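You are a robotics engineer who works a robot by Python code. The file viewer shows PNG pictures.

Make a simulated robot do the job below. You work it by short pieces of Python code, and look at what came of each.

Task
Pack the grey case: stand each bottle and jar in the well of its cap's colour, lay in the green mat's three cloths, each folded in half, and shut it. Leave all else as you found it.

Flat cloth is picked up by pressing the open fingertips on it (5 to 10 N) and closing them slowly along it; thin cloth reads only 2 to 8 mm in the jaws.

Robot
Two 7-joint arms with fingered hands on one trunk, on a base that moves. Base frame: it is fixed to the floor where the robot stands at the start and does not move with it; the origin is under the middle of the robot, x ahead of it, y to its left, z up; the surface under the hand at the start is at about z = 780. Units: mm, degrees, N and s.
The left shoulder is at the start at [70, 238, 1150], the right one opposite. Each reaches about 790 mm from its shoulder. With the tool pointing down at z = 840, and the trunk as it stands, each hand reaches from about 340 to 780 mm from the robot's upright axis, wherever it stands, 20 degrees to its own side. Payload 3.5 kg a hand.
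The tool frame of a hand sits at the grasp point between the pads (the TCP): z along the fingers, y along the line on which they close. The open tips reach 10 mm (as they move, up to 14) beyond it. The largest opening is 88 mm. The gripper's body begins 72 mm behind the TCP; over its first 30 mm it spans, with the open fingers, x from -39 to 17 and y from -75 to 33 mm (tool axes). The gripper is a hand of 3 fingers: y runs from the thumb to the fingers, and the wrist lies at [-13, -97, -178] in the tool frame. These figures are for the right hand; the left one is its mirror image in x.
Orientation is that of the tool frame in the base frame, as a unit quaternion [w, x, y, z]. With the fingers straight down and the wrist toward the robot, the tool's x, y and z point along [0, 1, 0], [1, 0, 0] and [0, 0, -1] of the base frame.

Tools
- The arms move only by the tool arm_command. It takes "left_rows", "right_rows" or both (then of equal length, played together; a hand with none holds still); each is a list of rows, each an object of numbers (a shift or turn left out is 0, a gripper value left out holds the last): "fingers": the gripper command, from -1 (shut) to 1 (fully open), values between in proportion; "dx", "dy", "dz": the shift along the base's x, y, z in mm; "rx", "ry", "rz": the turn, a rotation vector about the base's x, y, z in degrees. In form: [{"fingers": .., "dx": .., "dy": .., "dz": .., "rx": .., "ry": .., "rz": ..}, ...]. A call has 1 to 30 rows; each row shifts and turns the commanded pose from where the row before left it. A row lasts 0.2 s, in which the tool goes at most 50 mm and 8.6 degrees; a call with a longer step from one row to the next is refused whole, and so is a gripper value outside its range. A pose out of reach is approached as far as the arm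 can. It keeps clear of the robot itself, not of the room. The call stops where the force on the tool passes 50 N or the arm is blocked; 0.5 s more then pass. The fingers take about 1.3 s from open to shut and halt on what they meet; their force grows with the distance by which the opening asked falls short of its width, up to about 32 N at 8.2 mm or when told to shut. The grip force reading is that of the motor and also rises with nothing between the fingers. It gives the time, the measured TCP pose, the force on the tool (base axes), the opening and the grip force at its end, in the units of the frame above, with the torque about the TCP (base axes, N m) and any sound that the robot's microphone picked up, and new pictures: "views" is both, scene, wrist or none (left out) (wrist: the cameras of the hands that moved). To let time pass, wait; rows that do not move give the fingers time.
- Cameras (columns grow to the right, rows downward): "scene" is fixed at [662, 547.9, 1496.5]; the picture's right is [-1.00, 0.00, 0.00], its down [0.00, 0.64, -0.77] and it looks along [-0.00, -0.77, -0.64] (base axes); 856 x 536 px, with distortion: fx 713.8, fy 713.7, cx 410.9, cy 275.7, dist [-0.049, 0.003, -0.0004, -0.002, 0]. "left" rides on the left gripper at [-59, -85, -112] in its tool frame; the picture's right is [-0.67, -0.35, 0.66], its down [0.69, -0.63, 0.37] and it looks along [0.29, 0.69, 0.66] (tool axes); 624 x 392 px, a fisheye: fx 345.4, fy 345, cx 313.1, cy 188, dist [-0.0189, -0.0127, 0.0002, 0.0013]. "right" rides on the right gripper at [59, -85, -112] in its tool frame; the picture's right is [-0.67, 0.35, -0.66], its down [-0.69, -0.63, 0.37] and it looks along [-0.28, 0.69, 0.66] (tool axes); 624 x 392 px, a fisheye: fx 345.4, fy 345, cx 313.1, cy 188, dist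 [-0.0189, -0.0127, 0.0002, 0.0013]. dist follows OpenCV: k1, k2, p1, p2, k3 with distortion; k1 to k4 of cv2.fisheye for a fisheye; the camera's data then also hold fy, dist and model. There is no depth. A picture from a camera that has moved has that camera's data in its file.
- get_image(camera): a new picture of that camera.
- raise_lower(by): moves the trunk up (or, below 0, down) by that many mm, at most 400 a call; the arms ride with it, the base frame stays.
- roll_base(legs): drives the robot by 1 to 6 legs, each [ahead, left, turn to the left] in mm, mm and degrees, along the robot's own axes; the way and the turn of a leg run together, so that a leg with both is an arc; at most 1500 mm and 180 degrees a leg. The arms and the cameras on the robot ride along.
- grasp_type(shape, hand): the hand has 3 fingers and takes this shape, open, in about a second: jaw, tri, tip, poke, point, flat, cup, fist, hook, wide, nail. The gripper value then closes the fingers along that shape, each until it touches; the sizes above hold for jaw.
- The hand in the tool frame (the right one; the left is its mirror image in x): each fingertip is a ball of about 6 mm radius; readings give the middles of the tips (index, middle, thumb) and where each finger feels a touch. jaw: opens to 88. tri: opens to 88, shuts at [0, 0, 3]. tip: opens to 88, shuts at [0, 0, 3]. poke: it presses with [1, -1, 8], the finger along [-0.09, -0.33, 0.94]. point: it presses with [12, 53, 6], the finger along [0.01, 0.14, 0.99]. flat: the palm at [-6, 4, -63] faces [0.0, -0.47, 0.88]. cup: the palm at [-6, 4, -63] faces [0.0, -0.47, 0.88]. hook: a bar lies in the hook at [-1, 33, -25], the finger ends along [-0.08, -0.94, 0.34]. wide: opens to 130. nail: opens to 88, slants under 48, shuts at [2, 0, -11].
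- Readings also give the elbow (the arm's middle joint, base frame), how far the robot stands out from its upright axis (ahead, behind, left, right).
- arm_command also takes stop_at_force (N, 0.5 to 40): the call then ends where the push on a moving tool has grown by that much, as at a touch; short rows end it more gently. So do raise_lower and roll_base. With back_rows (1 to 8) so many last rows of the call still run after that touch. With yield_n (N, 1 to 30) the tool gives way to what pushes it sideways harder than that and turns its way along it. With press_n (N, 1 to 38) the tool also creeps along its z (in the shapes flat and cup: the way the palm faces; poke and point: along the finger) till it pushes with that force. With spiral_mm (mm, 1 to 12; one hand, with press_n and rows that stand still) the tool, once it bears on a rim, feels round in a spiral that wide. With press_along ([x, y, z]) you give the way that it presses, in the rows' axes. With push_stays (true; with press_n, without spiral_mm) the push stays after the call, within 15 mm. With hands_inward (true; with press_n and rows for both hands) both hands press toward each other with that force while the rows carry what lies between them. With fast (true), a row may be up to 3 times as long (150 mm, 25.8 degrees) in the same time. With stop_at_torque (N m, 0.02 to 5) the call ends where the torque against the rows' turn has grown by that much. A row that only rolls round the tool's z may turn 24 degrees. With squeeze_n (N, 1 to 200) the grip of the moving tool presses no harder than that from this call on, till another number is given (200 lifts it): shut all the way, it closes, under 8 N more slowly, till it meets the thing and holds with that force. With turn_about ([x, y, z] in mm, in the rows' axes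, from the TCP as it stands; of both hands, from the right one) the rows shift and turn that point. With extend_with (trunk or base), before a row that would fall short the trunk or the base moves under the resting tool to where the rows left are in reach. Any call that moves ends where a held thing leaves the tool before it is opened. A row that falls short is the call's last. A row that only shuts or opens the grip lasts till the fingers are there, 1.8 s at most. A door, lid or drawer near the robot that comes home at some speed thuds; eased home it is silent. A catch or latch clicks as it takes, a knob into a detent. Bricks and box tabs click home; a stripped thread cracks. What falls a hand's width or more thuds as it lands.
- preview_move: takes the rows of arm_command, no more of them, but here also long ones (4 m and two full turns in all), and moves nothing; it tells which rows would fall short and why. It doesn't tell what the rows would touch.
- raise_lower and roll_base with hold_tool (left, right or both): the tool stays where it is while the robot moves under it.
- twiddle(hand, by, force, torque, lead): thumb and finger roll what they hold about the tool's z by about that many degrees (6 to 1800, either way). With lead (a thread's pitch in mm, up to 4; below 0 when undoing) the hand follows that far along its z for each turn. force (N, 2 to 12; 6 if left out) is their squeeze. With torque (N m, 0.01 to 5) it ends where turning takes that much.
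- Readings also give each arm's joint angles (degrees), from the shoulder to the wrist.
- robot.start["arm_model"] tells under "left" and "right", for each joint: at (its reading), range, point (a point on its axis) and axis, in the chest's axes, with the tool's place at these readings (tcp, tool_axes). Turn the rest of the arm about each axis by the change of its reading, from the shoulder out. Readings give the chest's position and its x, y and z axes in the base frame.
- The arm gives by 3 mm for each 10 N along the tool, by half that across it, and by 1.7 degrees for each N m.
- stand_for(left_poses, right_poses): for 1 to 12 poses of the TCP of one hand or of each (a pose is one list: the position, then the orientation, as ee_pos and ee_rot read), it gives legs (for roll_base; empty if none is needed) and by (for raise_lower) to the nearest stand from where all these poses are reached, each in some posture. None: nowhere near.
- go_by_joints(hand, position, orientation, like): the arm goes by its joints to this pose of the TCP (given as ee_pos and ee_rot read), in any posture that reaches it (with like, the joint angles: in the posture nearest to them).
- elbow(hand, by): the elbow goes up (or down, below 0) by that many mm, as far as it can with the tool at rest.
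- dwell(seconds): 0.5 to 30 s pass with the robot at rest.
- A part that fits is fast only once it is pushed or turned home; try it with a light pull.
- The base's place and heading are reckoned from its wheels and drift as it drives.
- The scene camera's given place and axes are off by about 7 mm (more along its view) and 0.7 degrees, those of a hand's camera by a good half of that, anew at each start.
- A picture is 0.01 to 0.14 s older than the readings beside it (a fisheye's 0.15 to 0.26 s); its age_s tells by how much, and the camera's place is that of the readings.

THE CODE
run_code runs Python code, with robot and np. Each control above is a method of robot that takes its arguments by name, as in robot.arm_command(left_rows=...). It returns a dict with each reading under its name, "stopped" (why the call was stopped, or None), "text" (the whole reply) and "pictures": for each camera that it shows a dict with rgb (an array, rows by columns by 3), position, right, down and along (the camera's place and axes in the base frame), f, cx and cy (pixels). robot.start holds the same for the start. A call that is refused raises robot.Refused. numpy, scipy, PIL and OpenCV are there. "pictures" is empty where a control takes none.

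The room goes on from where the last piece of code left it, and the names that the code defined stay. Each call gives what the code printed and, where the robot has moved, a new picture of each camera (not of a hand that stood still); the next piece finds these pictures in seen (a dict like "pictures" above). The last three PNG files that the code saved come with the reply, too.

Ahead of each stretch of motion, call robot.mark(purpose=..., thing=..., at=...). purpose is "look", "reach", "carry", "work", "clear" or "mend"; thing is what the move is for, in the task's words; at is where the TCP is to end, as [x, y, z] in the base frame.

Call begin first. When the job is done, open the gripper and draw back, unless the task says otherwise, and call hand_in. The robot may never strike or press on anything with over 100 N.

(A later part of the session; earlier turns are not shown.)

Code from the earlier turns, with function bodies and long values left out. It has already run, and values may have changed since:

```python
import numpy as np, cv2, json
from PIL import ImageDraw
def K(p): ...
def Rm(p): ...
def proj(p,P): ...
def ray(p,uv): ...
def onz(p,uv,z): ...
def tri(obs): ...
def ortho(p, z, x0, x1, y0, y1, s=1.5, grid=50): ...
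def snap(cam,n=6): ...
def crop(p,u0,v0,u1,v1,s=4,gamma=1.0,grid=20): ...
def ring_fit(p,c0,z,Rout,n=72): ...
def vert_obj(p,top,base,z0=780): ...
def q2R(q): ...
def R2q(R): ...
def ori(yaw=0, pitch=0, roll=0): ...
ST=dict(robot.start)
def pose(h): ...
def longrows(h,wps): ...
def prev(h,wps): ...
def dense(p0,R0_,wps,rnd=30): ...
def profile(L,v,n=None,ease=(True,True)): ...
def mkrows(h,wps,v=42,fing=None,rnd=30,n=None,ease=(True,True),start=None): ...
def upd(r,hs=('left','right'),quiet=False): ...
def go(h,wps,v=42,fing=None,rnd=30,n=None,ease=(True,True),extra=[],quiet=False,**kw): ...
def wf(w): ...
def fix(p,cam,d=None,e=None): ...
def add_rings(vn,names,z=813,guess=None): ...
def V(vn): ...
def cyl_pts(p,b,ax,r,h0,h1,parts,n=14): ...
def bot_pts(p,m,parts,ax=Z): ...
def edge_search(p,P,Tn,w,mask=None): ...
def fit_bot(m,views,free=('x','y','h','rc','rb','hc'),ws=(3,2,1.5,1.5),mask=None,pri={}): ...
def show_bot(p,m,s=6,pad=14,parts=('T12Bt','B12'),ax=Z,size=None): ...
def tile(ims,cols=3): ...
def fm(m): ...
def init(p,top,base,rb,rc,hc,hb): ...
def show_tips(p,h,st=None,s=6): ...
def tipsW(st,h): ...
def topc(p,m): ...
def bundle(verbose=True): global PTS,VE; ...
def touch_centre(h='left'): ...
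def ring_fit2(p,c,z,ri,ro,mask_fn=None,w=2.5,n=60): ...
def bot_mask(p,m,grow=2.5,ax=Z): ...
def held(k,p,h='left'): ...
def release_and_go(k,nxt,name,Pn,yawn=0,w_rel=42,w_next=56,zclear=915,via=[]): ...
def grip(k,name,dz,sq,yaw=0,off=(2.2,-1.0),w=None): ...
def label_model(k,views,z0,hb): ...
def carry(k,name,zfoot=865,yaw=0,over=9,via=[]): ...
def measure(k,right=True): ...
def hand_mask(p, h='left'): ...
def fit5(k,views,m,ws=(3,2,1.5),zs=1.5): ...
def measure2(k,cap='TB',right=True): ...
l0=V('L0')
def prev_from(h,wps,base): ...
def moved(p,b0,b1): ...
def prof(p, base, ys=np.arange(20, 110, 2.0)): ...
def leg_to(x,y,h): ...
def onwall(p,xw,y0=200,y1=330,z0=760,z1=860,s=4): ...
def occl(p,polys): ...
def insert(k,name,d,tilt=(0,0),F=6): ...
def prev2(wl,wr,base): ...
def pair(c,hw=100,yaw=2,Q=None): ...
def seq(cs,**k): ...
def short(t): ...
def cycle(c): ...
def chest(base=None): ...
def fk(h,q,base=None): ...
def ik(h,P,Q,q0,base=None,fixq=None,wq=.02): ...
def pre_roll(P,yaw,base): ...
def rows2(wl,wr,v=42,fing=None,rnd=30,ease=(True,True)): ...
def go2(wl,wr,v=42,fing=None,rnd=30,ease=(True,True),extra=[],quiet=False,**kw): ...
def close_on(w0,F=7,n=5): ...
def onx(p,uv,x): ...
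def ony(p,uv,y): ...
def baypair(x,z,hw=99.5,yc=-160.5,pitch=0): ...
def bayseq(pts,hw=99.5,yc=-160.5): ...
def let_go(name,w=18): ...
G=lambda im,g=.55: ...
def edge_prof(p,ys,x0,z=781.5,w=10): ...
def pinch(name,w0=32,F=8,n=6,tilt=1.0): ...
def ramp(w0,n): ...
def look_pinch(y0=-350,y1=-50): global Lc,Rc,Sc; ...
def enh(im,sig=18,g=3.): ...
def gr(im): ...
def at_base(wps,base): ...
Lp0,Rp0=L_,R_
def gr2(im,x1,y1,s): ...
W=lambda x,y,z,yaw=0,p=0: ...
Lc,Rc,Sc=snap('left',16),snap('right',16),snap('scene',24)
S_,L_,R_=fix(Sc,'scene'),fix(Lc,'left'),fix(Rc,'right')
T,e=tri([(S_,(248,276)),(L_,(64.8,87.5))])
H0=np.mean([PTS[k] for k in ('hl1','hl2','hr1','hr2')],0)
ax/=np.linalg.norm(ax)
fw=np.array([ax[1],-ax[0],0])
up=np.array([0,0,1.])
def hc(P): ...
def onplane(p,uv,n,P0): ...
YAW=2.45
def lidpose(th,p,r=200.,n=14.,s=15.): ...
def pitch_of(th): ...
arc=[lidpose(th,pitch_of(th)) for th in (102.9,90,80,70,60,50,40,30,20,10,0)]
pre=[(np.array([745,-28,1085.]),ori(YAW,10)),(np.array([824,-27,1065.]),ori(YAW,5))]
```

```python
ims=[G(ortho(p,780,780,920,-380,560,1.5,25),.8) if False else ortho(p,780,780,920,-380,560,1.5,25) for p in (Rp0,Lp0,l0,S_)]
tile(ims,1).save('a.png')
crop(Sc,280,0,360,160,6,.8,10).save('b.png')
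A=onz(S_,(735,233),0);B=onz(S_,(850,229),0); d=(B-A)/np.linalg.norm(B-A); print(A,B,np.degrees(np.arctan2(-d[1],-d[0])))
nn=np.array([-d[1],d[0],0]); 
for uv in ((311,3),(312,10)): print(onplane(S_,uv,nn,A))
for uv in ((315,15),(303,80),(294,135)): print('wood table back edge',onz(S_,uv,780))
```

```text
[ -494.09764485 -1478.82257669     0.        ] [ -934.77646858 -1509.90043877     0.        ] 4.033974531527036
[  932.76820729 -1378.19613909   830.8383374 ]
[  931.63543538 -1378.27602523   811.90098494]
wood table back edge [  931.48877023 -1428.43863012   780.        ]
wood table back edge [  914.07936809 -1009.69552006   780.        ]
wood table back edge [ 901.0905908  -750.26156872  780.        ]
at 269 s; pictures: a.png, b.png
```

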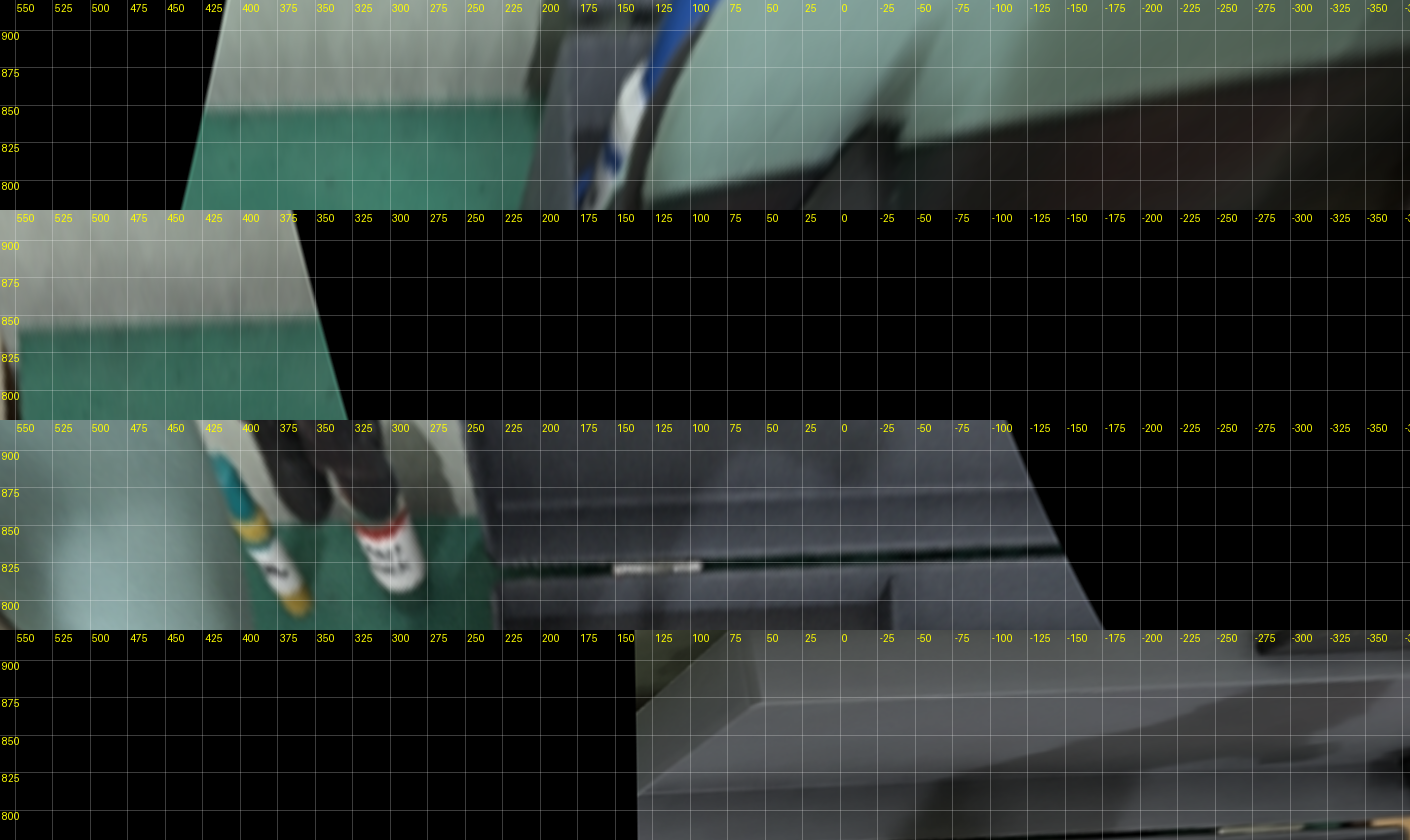

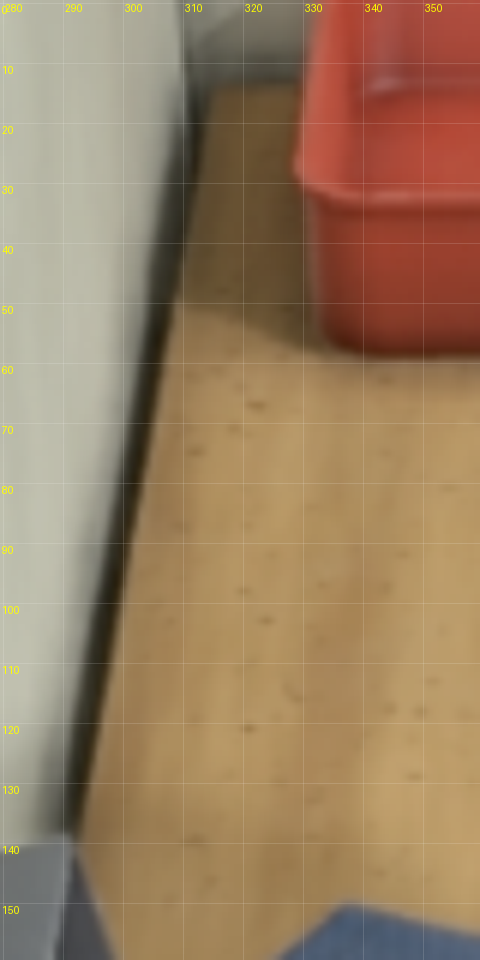

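```python
LB=(18,-65,-19)
wl=[W(682,-10,990,-5,6)]+at_base([(np.array([750,-28,1082.]),ori(YAW,10))],LB)
wr=[W(600,-290,975,2,0),W(450,-360,1000,2,0)]
wl[0]=(wl[0][0],ori(10,5))
print([np.round(P) for P,Q in wl],prev2(wl,wr,ST['robot x, y, heading']))
robot.mark(purpose='reach',thing='lid of the grey case',at=[750,-28,1082])
a,b=rows2(wl,wr,v=42,rnd=50)
for x in a: x['fingers']=wf(21)
upd(robot.arm_command(left_rows=a,right_rows=b))
Sfin=snap('scene',8); crop(Sfin,310,220,510,536,4,.7,0).save('b.png')
leg=leg_to(*LB); print(leg)
r=upd(robot.roll_base(legs=[leg]))
print(ST['robot x, y, heading'])
Lc,Rc,Sc=snap('left',8),snap('right',8),snap('scene',8)
S_,L_,R_=fix(Sc,'scene'),fix(Lc,'left'),fix(Rc,'right')
```

```text
[array([682., -10., 990.]), array([ 681.,  169., 1082.])] every row is in reach
left t 271.1 pos [680.9, 169.5, 1082.3] roll,pitch,yaw [-0.3 10.  23.2] F [1.4, 0.1, -0.2] w 20.4 g 0.0 q [80.8, 52.9, -45.0, 78.9, 73.3, -101.3, 87.7] elb [325.0, 277.0, 1150.0]
right t 271.1 pos [449.3, -360.1, 999.4] roll,pitch,yaw [ 0.  -0.   1.9] F [1.0, -0.7, -1.0] w 61.0 g 0.0 q [44.6, 73.3, -22.7, 137.0, 93.1, -110.0, 98.5] elb [228.0, -624.0, 1099.0]
  stopped: None {"left joints allow a turn about the tool's z of": [90.0, -70.0], "right joints allow a turn about the tool's z of": [40.0, -120.0]}
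[-1.182380775837432, 60.939671037086185, -20.8]
left t 272.7 pos [749.4, -26.0, 1082.9] roll,pitch,yaw [-0.2 10.   2.7] F [-0.4, 2.1, 0.7] w 20.4 g 0.0 q [80.9, 52.9, -45.0, 78.8, 73.3, -101.4, 87.7] elb [454.0, 200.0, 1150.0]
right t 272.7 pos [347.5, -440.1, 999.4] roll,pitch,yaw [  0.1  -0.1 -18.6] F [-1.4, -0.6, -0.9] w 61.0 g 0.0 q [44.8, 73.3, -22.9, 136.9, 93.3, -110.2, 98.6] elb [48.0, -609.0, 1099.0]
  stopped: None {}
[17.1, -67.1, -18.8]
at 273 s; pictures: scene, right, left, b.png
```

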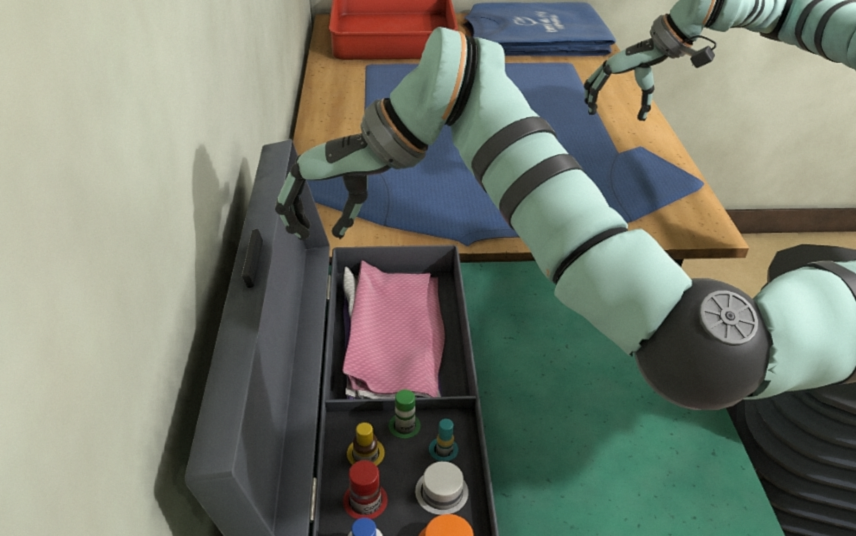

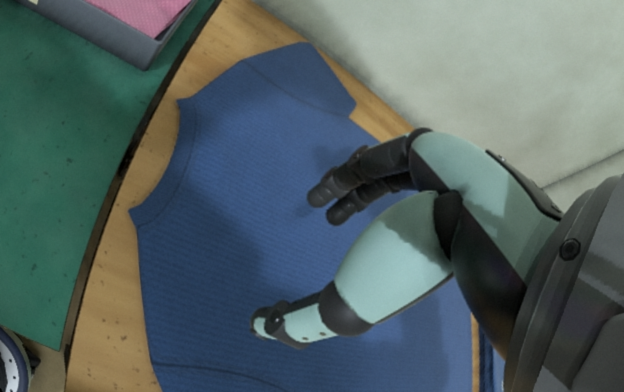

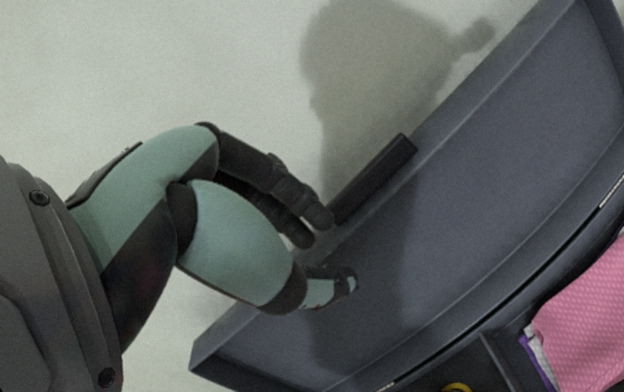

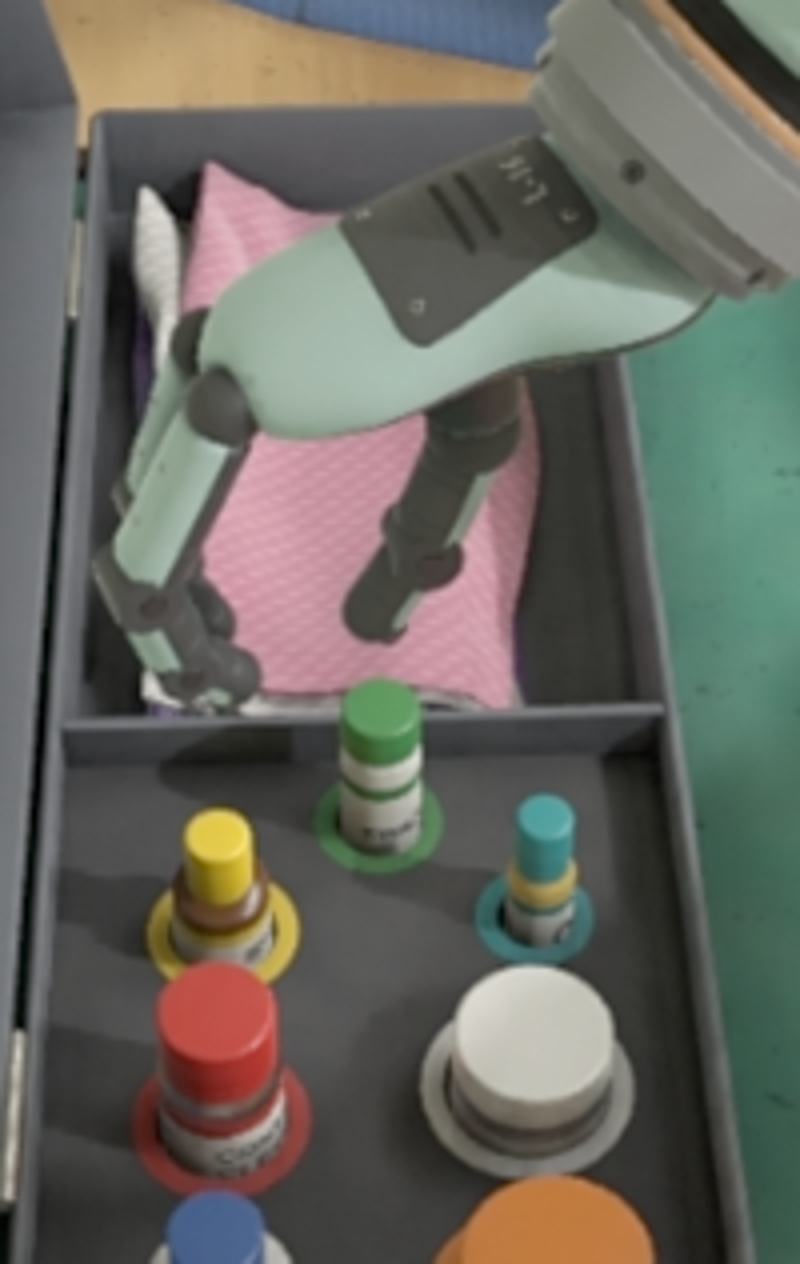

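```python
def lidpt(th,r,n,s):
    t=np.radians(th); return H0+s*ax+(-r*np.cos(t)+n*np.sin(t))*fw+(r*np.sin(t)+n*np.cos(t))*up
def overlay(p,box,sc,th=102.9,tips=None):
    im=crop(p,*box,sc,.65,0); dr=ImageDraw.Draw(im)
    f=lambda P:[((u-box[0]+.5)*sc,(v-box[1]+.5)*sc) for u,v in proj(p,np.array(P))]
    for s in (-40,40): dr.line(f([lidpt(th,r,n,s) for r,n in ((189,10.7),(207,10.7),(207,17),(189,17))]),fill=(255,255,0))
    for r,n,L in ((207,10.7,40),(207,17,40),(189,10.7,40),(188.3,0,261),(188.3,40,261)): dr.line(f([lidpt(th,r,n,s) for s in np.linspace(-L,L,30)]),fill=(255,255,0))
    if tips is not None:
        for u,v in f(tips): dr.ellipse([u-4,v-4,u+4,v+4],outline=(255,0,0))
    return im
tile([overlay(L_,(300,110,440,260),5,tips=tipsW(ST,'left')),overlay(S_,(225,160,365,310),5,tips=tipsW(ST,'left'))]).save('a.png')
crop(Sc,320,230,490,420,6,.75,0).save('b.png')
arc=[lidpose(th,pitch_of(th)) for th in (102.9,90,80,70,60,50,40,30,20,10,0)]
print(robot.preview_move(left_rows=longrows('left',[(np.array([824,-27,1065.]),ori(YAW,5))]+arc))['text'][:200])
```

```text
every row is in reach
left fingertips at the last pose, as now bent (base frame): [[576.0, -42.0, 866.0], [576.0, -28.0, 866.0], [562.0, -37.0, 836.0]]
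at 273 s; pictures: scene, a.png, b.png
```

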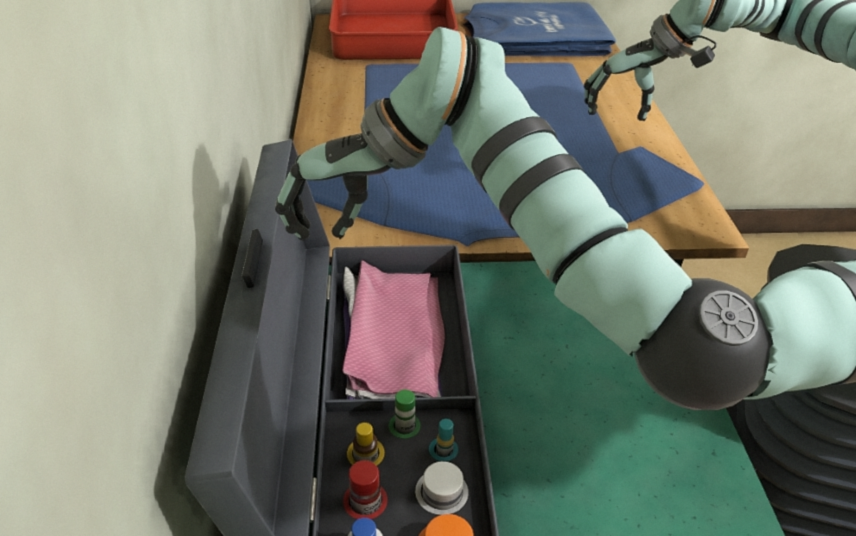

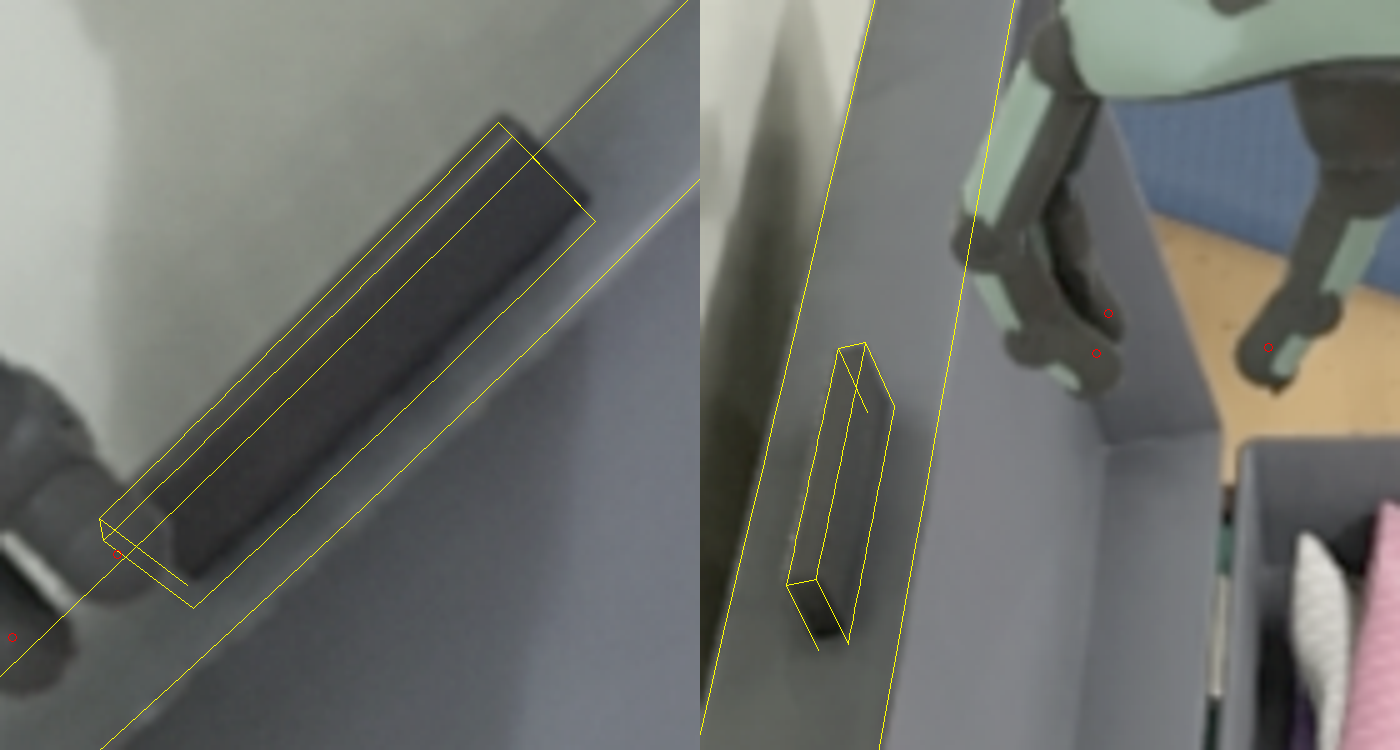

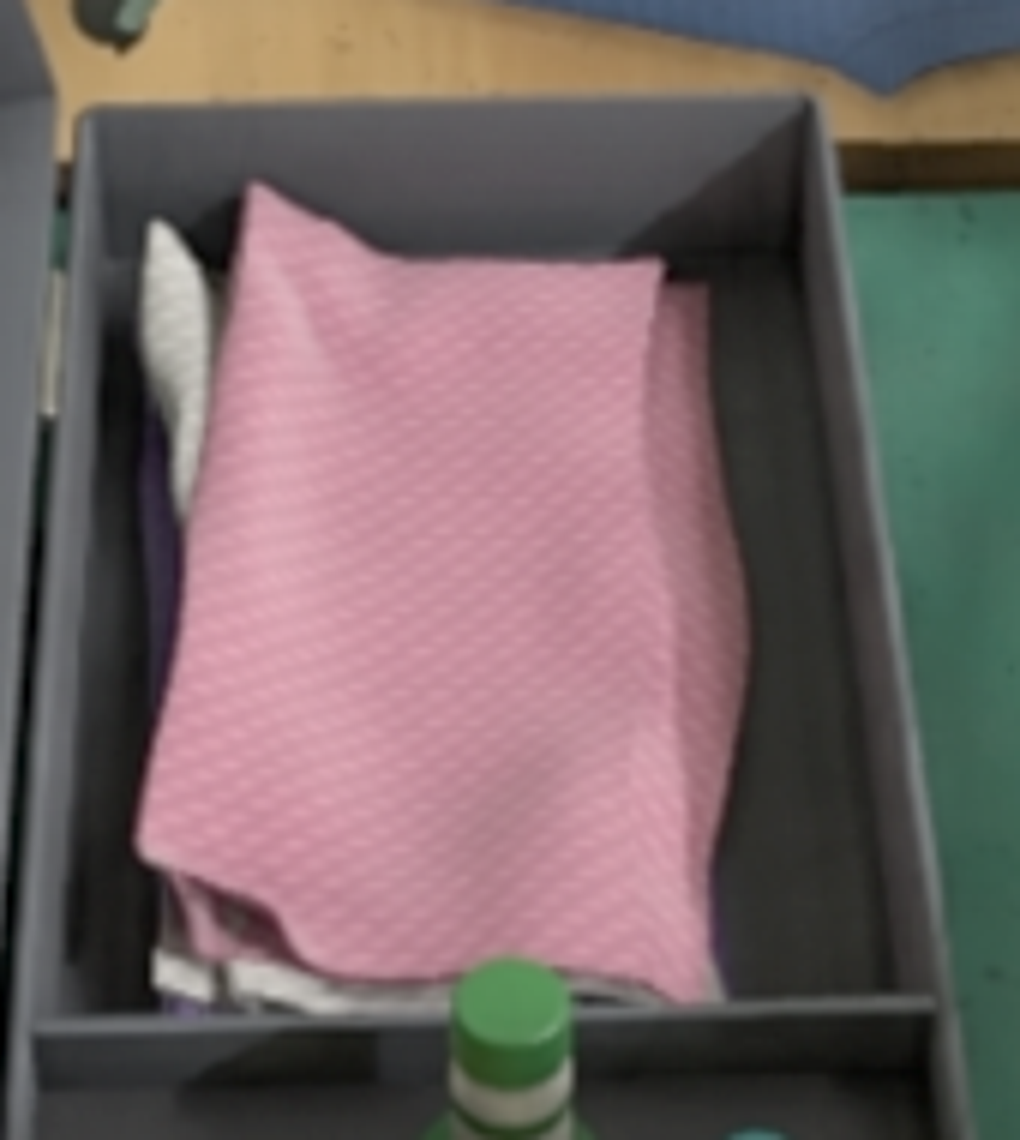

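```python
P0,Q0=lidpose(102.9,5,r=202.5,s=8)
Pa=lidpose(102.9,5,r=238,n=13,s=8)[0]
robot.mark(purpose='reach',thing='lid of the grey case',at=[float(x) for x in P0])
print(P0,Pa)
r=go('left',[(Pa+[-8,0,6],Q0),(lidpose(102.9,5,r=222,n=13,s=8)[0],Q0)],v=24,rnd=12)
r=go('left',[(P0,Q0)],v=6,stop_at_force=7)
r=upd(robot.arm_command(left_rows=[dict(fingers=wf(10))]),('left',))
def lidc(P,th):
    t=np.radians(th); a,s,u=hc(P); return np.round([-a*np.cos(t)+u*np.sin(t),a*np.sin(t)+u*np.cos(t),s],1)
print([lidc(P,102.9) for P in tipsW(ST,'left')])
Lc,Sc=snap('left',8),snap('scene',8); S_,L_=fix(Sc,'scene'),fix(Lc,'left')
tile([crop(Lc,260,160,400,310,5,.55,0),crop(Sc,200,170,340,320,5,.55,0)]).save('a.png')
```

```text
[ 828.05543173  -33.90462619 1034.75747272] [ 834.99970024  -33.60760026 1069.58474523]
left t 274.9 pos [832.1, -33.2, 1053.8] roll,pitch,yaw [0.1 5.3 2.5] F [0.5, 1.1, -0.5] w 20.7 g 0.0 q [91.8, 35.9, -46.4, 32.6, 66.7, -79.8, 58.5] elb [460.0, 99.0, 1172.0]
  stopped: None {"left joints allow a turn about the tool's z of": [30.0, -10.0]}
left t 276.3 pos [827.1, -33.8, 1035.3] roll,pitch,yaw [-0.1  5.   2.4] F [0.0, 0.4, 0.0] w 20.7 g 0.0 q [88.6, 37.1, -46.3, 37.5, 66.3, -80.4, 61.4] elb [461.0, 110.0, 1157.0]
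  stopped: None {"left joints allow a turn about the tool's z of": [40.0, -20.0]}
left t 277.6 pos [827.0, -33.7, 1035.0] roll,pitch,yaw [-0.1  4.9  2.4] F [-1.0, -0.1, 1.1] w 11.8 g 10.9 q [88.6, 37.0, -46.2, 37.2, 66.2, -80.2, 61.2] elb [461.0, 110.0, 1157.0]
  stopped: None {'left_mean force': [-1.68, 0.32, 0.24], 'left_touch': [[-4.7, 5.6, -0.1], [8.7, 4.5, 1.2], [-0.5, -3.7, 1.7]], 'right_mean force': [-0.68, 0.93, -0.87], "left joints allow a turn about the tool's z of": [40.0, -20.0]}
[array([205.9,  21. ,   3.2]), array([206.5,  22.3,  16.8]), array([202.6,   5.4,   8.2])]
at 278 s; pictures: scene, left, a.png
```

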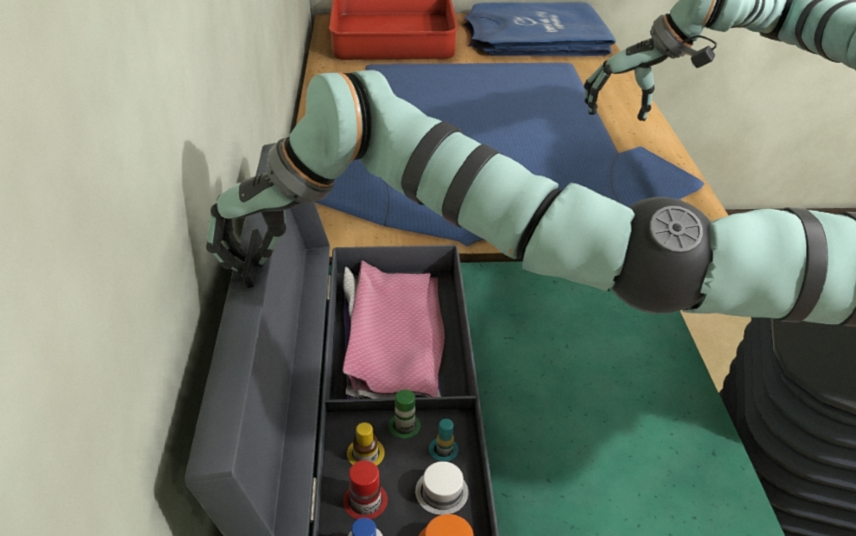

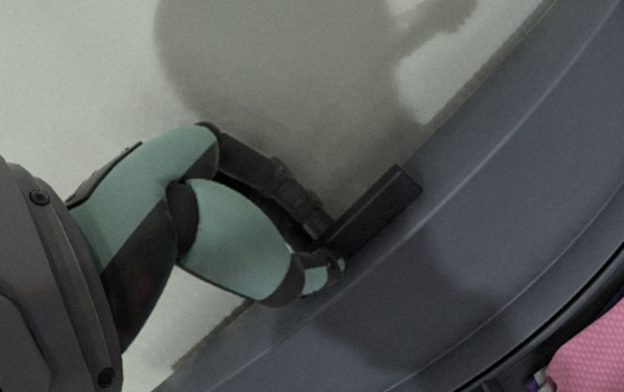

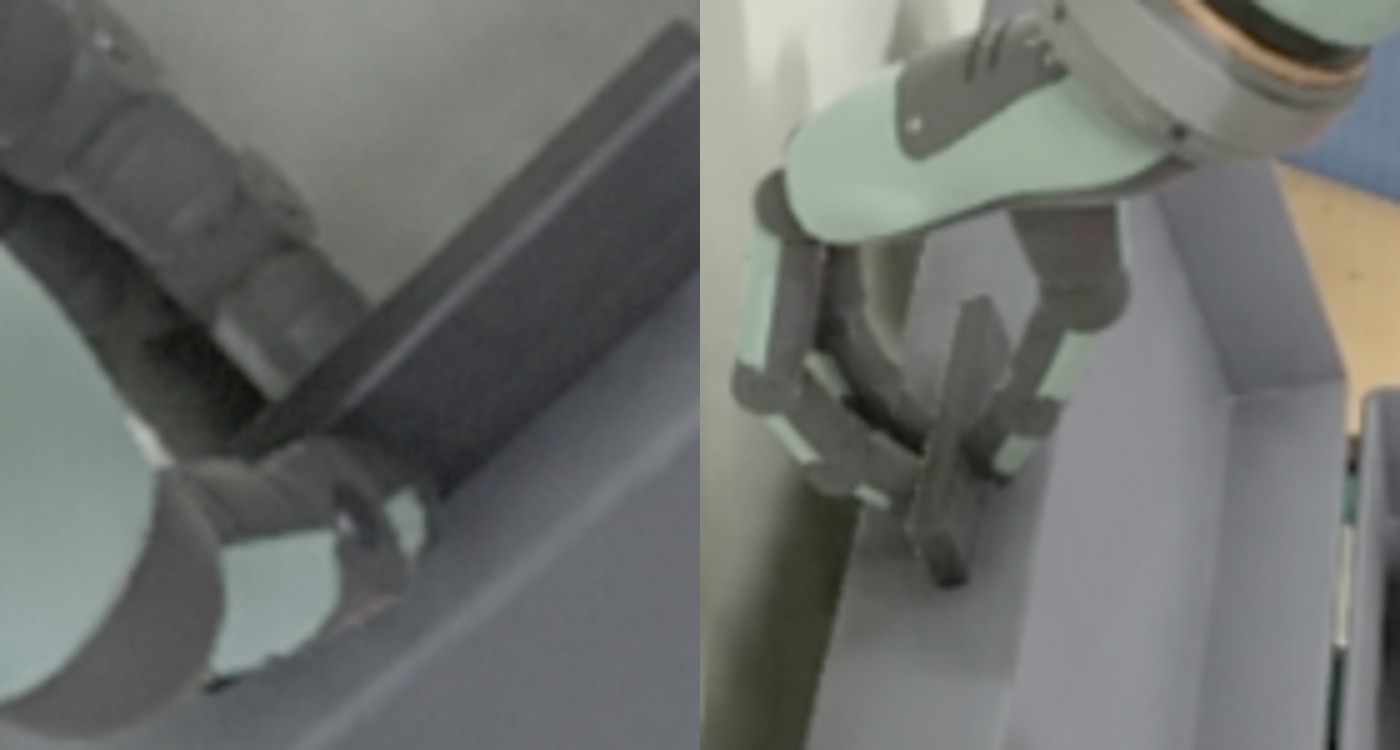

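```python
def arcrows(ths,rf=lambda th:201.,pf=pitch_of,nf=lambda th:14.,s=8,fing=None):
    p,R=pose('left'); rows=[]
    for th in ths:
        P,Q=lidpose(th,pf(th),r=rf(th),n=nf(th),s=s); d=P-p; rv=(Q*R.inv()).as_rotvec(degrees=True)
        row=dict(dx=d[0],dy=d[1],dz=d[2],rx=rv[0],ry=rv[1],rz=rv[2])
        if fing is not None: row['fingers']=fing(th)
        rows.append({k:float(x) for k,x in row.items()}); p,R=P,Q
    return rows
robot.mark(purpose='work',thing='lid of the grey case',at=[float(x) for x in lidpose(0,65,s=8)[0]])
rows=arcrows(np.linspace(101.7,92,8),rf=lambda th:float(np.interp(th,[92,103],[201,202.5])))
r=upd(robot.arm_command(left_rows=rows,stop_at_force=12),('left',))
print([lidc(P,92) for P in tipsW(ST,'left')])
Sc=snap('scene',6); S_=fix(Sc,'scene'); overlay(S_,(200,130,400,536),3,th=92,tips=tipsW(ST,'left')).save('a.png')
```

```text
left t 280.0 pos [790.1, -34.7, 1040.7] roll,pitch,yaw [0.1 8.8 2.6] F [0.8, -0.4, 0.7] w 8.9 g 0.0 q [81.0, 45.4, -45.6, 63.3, 65.6, -90.5, 77.6] elb [459.0, 164.0, 1135.0]
  stopped: stopped in row 8 (left hand): the held thing left the tool; the commanded pose is now the measured one {"left joints allow a turn about the tool's z of": [70.0, -50.0], 'stopped in row 8 (left hand)': 'the held thing left the tool; the commanded pose is now the measured one'}
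[array([202.1,  24.9,   3.5]), array([202.7,  25.9,  18. ]), array([198.7,   3.6,   9.4])]
at 280 s; pictures: scene, left, a.png
```

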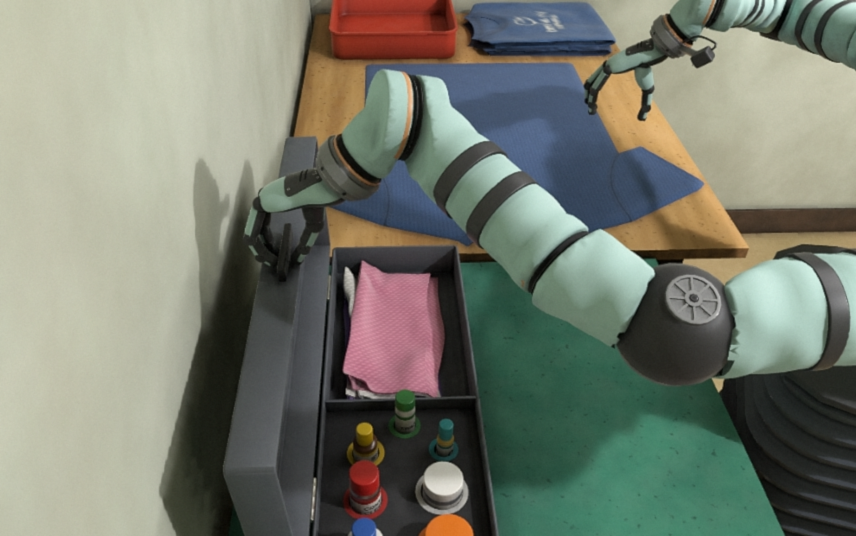

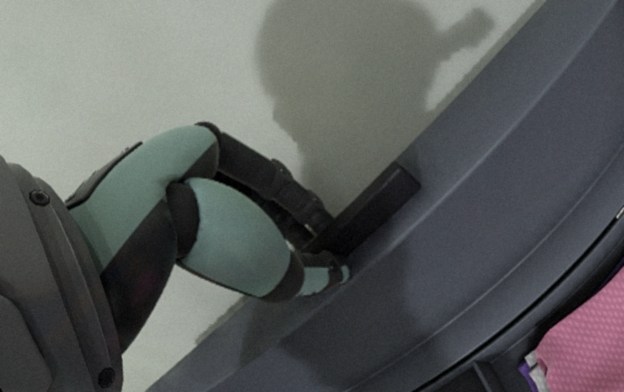

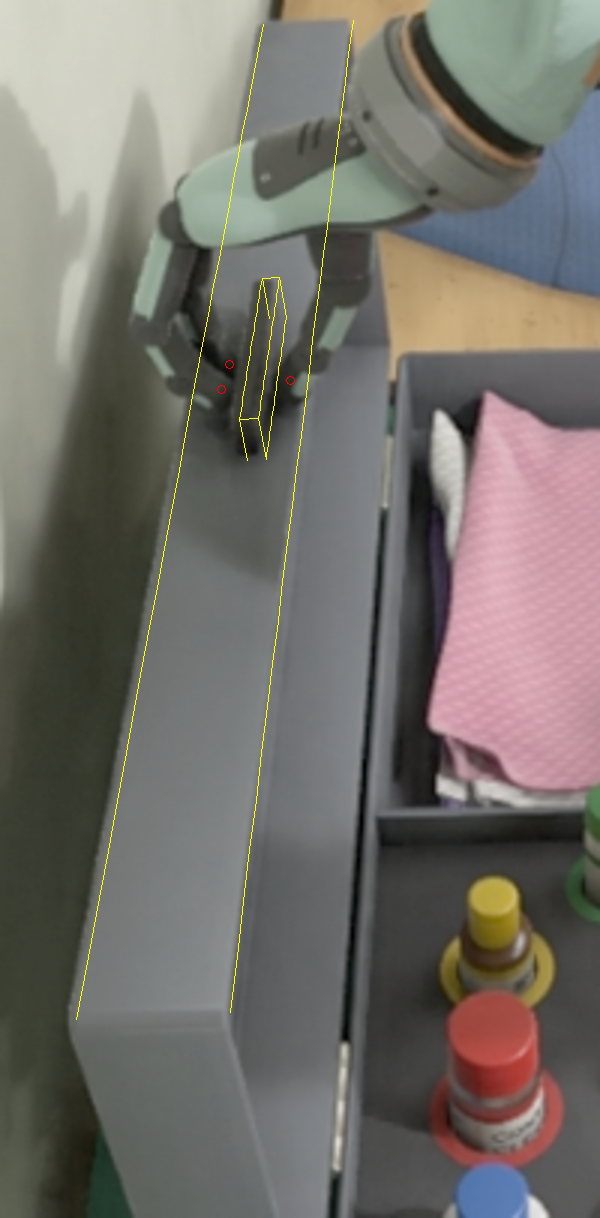

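```python
ths=92-np.cumsum([1.5,2.5]+[3.5]*8+[3,2])
rows=arcrows(ths,rf=lambda th:201.)
r=upd(robot.arm_command(left_rows=rows),('left',))
print(ths[-1],[lidc(P,ths[-1]) for P in tipsW(ST,'left')],r.get('left_touch'))
Lc,Sc=snap('left',6),snap('scene',6); S_,L_=fix(Sc,'scene'),fix(Lc,'left')
tile([overlay(S_,(300,150,480,330),4,th=ths[-1],tips=tipsW(ST,'left')),overlay(L_,(260,140,440,320),4,th=ths[-1],tips=tipsW(ST,'left'))]).save('a.png')
```

```text
left t 283.4 pos [665.1, -40.9, 1012.5] roll,pitch,yaw [-0.3 31.6  2.4] F [-2.0, 0.1, 0.7] w 8.5 g 0.0 q [62.1, 55.1, -49.5, 113.1, 43.8, -109.2, 115.3] elb [428.0, 245.0, 1076.0]
  stopped: None {'left_touch': [None, None, [-0.6, -7.5, 2.0]], "left joints allow a turn about the tool's z of": [310.0, -110.0]}
55.0 [array([198.9,  25.3,   2.6]), array([199.2,  25.4,  16.2]), array([200.4,   2.7,   8.8])] [None, None, [-0.6, -7.5, 2.0]]
at 283 s; pictures: scene, left, a.png
```

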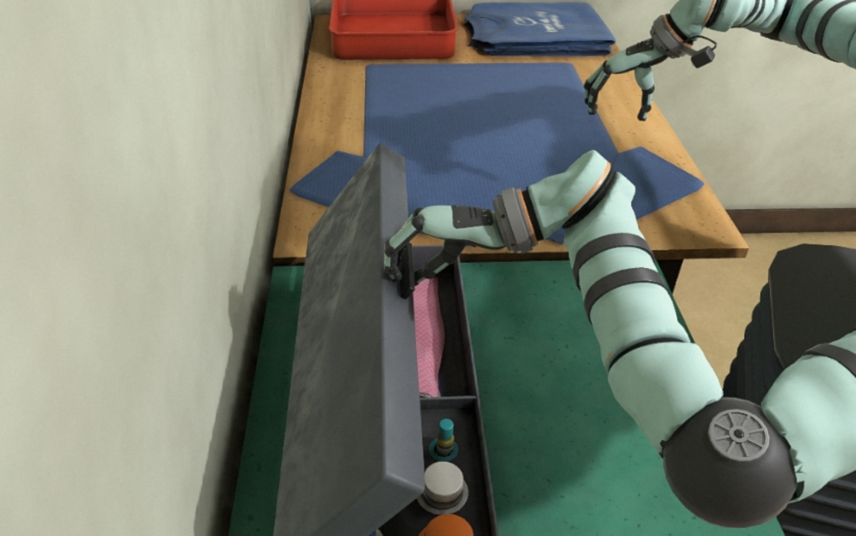

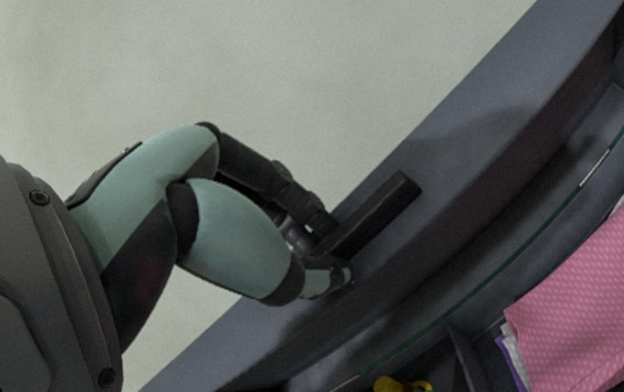

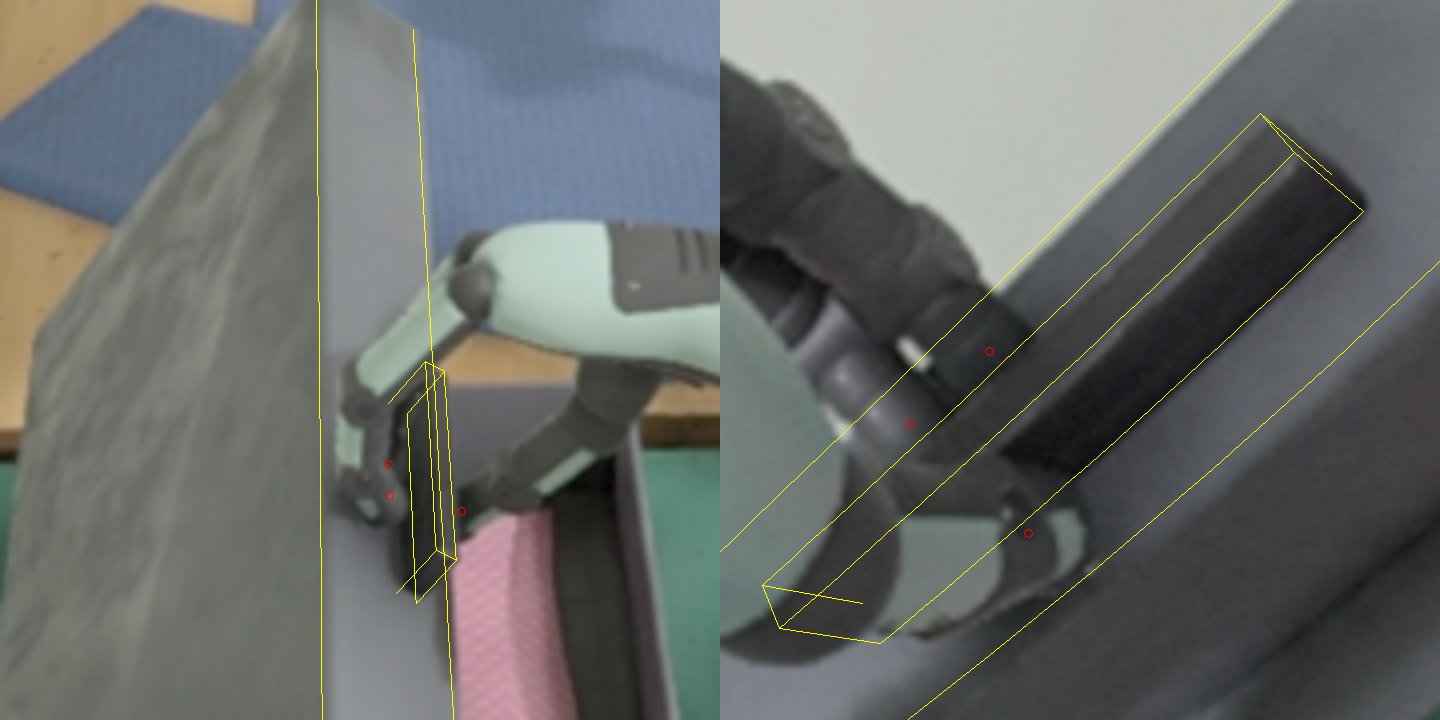

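```python
def thumbpose(th,p,w,r=201.,n=3.,s=8.5):
    Q=ori(YAW,p); return lidpt(th,r,n,s)-Q.apply([0,-(w/2+7),3.3]),Q
ths=55-np.cumsum([1.5,2.5,3,3,3,3,3.3,3.5,3.5,3.5,3.5,3.5,3.3,3,2.6,2.2,1.8,1.5,1.2,1,.9,.8,.8,.6])
pf=lambda th:float(np.interp(th,[0,10,25,36,45,55],[60,60,58,53,44,31.6]))
wfn=lambda th:float(np.interp(th,[36,53.5,55],[44,13,9]))
p,R=pose('left'); rows=[]
for th in ths:
    P,Q=thumbpose(th,pf(th),wfn(th),r=float(np.interp(th,[20,36,50,55],[200.5,201.8,201.8,200.6]))); d=P-p; rv=(Q*R.inv()).as_rotvec(degrees=True)
    rows.append({k:float(x) for k,x in dict(dx=d[0],dy=d[1],dz=d[2],rx=rv[0],ry=rv[1],rz=rv[2],fingers=wf(wfn(th))).items()}); p,R=P,Q
print(ths[-1],P,len(rows))
pv=robot.preview_move(left_rows=rows)['text']; print(pv)
if pv.startswith('every row'):
    robot.mark(purpose='work',thing='lid of the grey case',at=[float(x) for x in P])
    r=upd(robot.arm_command(left_rows=rows),('left',))
    print([lidc(P,0) for P in tipsW(ST,'left')],r.get('left_touch'))
    Lc,Sc=snap('left',6),snap('scene',6); S_,L_=fix(Sc,'scene'),fix(Lc,'left')
    tile([overlay(S_,(400,250,580,430),4,th=0,tips=tipsW(ST,'left')),overlay(L_,(260,140,440,320),4,th=0,tips=tipsW(ST,'left'))]).save('a.png')
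```

```text
-1.499999999999993 [580.79906809 -43.97985579 862.02047897] 24
every row is in reach
left fingertips at the last pose, as now bent (base frame): [[590.0, -49.0, 870.0], [588.0, -35.0, 870.0], [577.0, -44.0, 850.0]]
left t 288.4 pos [581.1, -44.0, 862.4] roll,pitch,yaw [ 0.2 60.2  2.4] F [-0.8, -0.5, 1.2] w 42.5 g 0.0 q [43.1, 42.6, -74.3, 106.1, -9.4, -120.1, 144.8] elb [370.0, 232.9, 960.0]
  stopped: None {"left joints allow a turn about the tool's z of": [360.0, -80.0]}
[array([170.9,  47.3,   3.8]), array([171.1,  47.4,  17.9]), array([200. ,   0.3,   8.2])] None
at 288 s; pictures: scene, left, a.png
```

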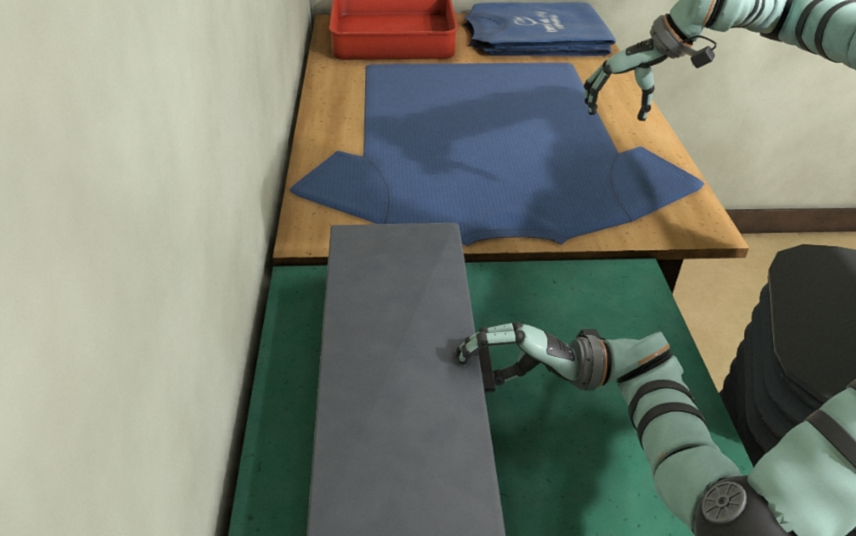

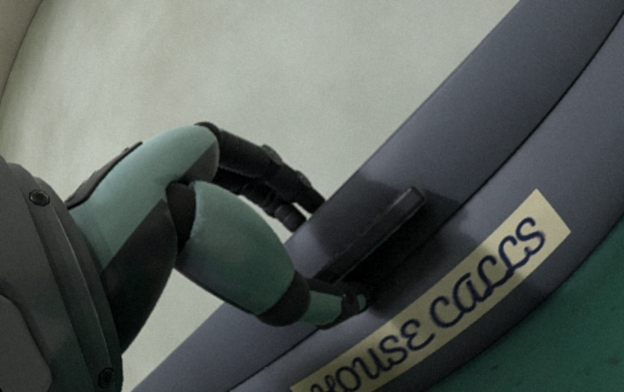

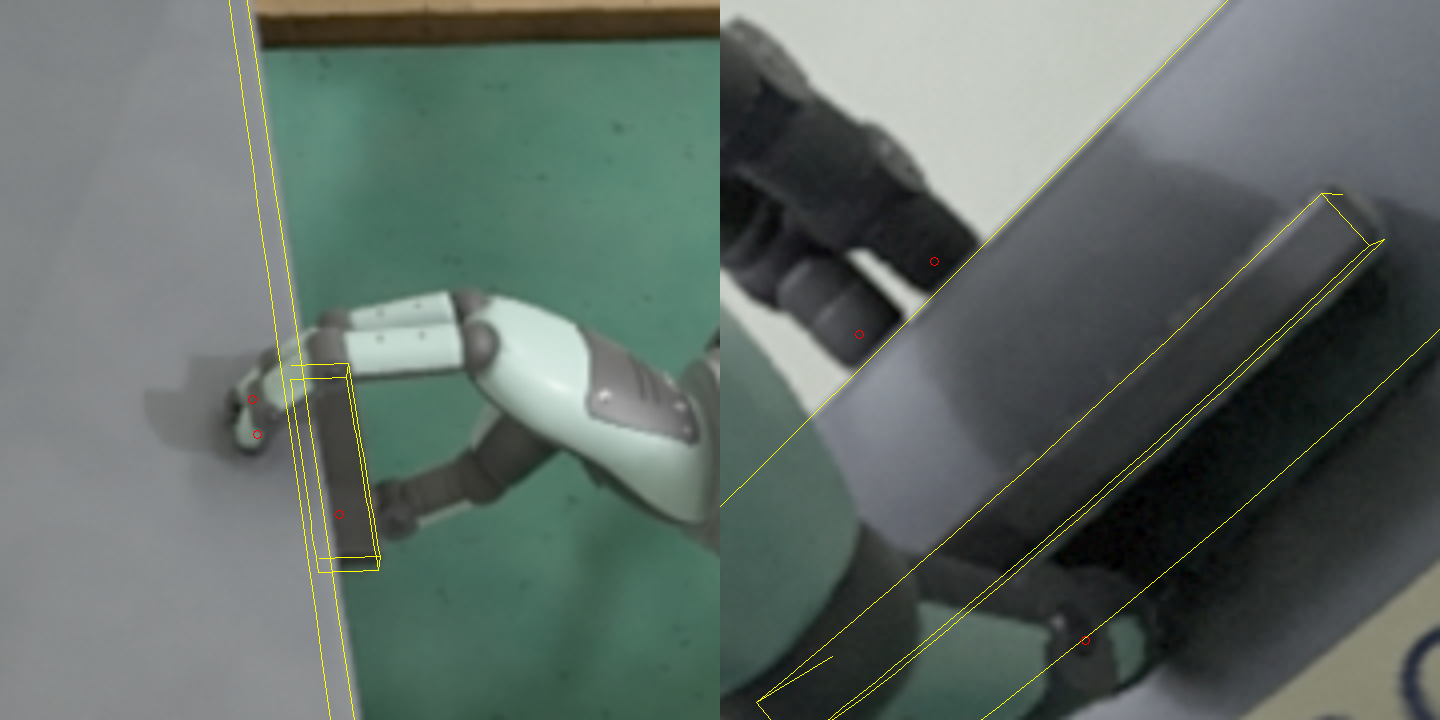

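```python
La0=snap('left',12)
robot.mark(purpose='work',thing='lid of the grey case',at=[581,-44,856])
r=upd(robot.arm_command(left_rows=[dict(dz=-2.)]*5,stop_at_force=9),('left',))
print([lidc(P,0) for P in tipsW(ST,'left')],r.get('left_touch')); print([l for l in r['text'].split('\n') if 'sound' in l.lower() or 'hear' in l.lower()])
Lc=snap('left',12); L_=fix(Lc,'left')
tile([crop(La0,420,0,624,240,3,.55,0),crop(Lc,420,0,624,240,3,.55,0)]).save('a.png')
```

```text
left t 290.3 pos [580.6, -43.8, 858.5] roll,pitch,yaw [ 0.4 60.8  2.2] F [1.5, 0.4, 8.2] w 45.1 g 0.1 q [42.7, 42.1, -74.3, 104.9, -10.7, -119.7, 145.1] elb [368.0, 232.0, 957.0]
  stopped: stopped in row 5 (left hand): the force on the tool changed by as much as was asked; the commanded pose now lies on the row's line, as far along as the tool got {'left_touch': [[-4.9, 26.2, 5.4], [9.2, 26.0, 4.6], None], "left joints allow a turn about the tool's z of": [360.0, -80.0], 'stopped in row 5 (left hand)': "the force on the tool changed by as much as was asked; the commanded pose now lies on the row's line, as far along as the tool got"}
[array([172.9,  45. ,   3.9]), array([172.3,  45.2,  18.2]), array([200.8,  -4.7,   8.9])] [[-4.9, 26.2, 5.4], [9.2, 26.0, 4.6], None]
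[]
at 290 s; pictures: scene, left, a.png
```

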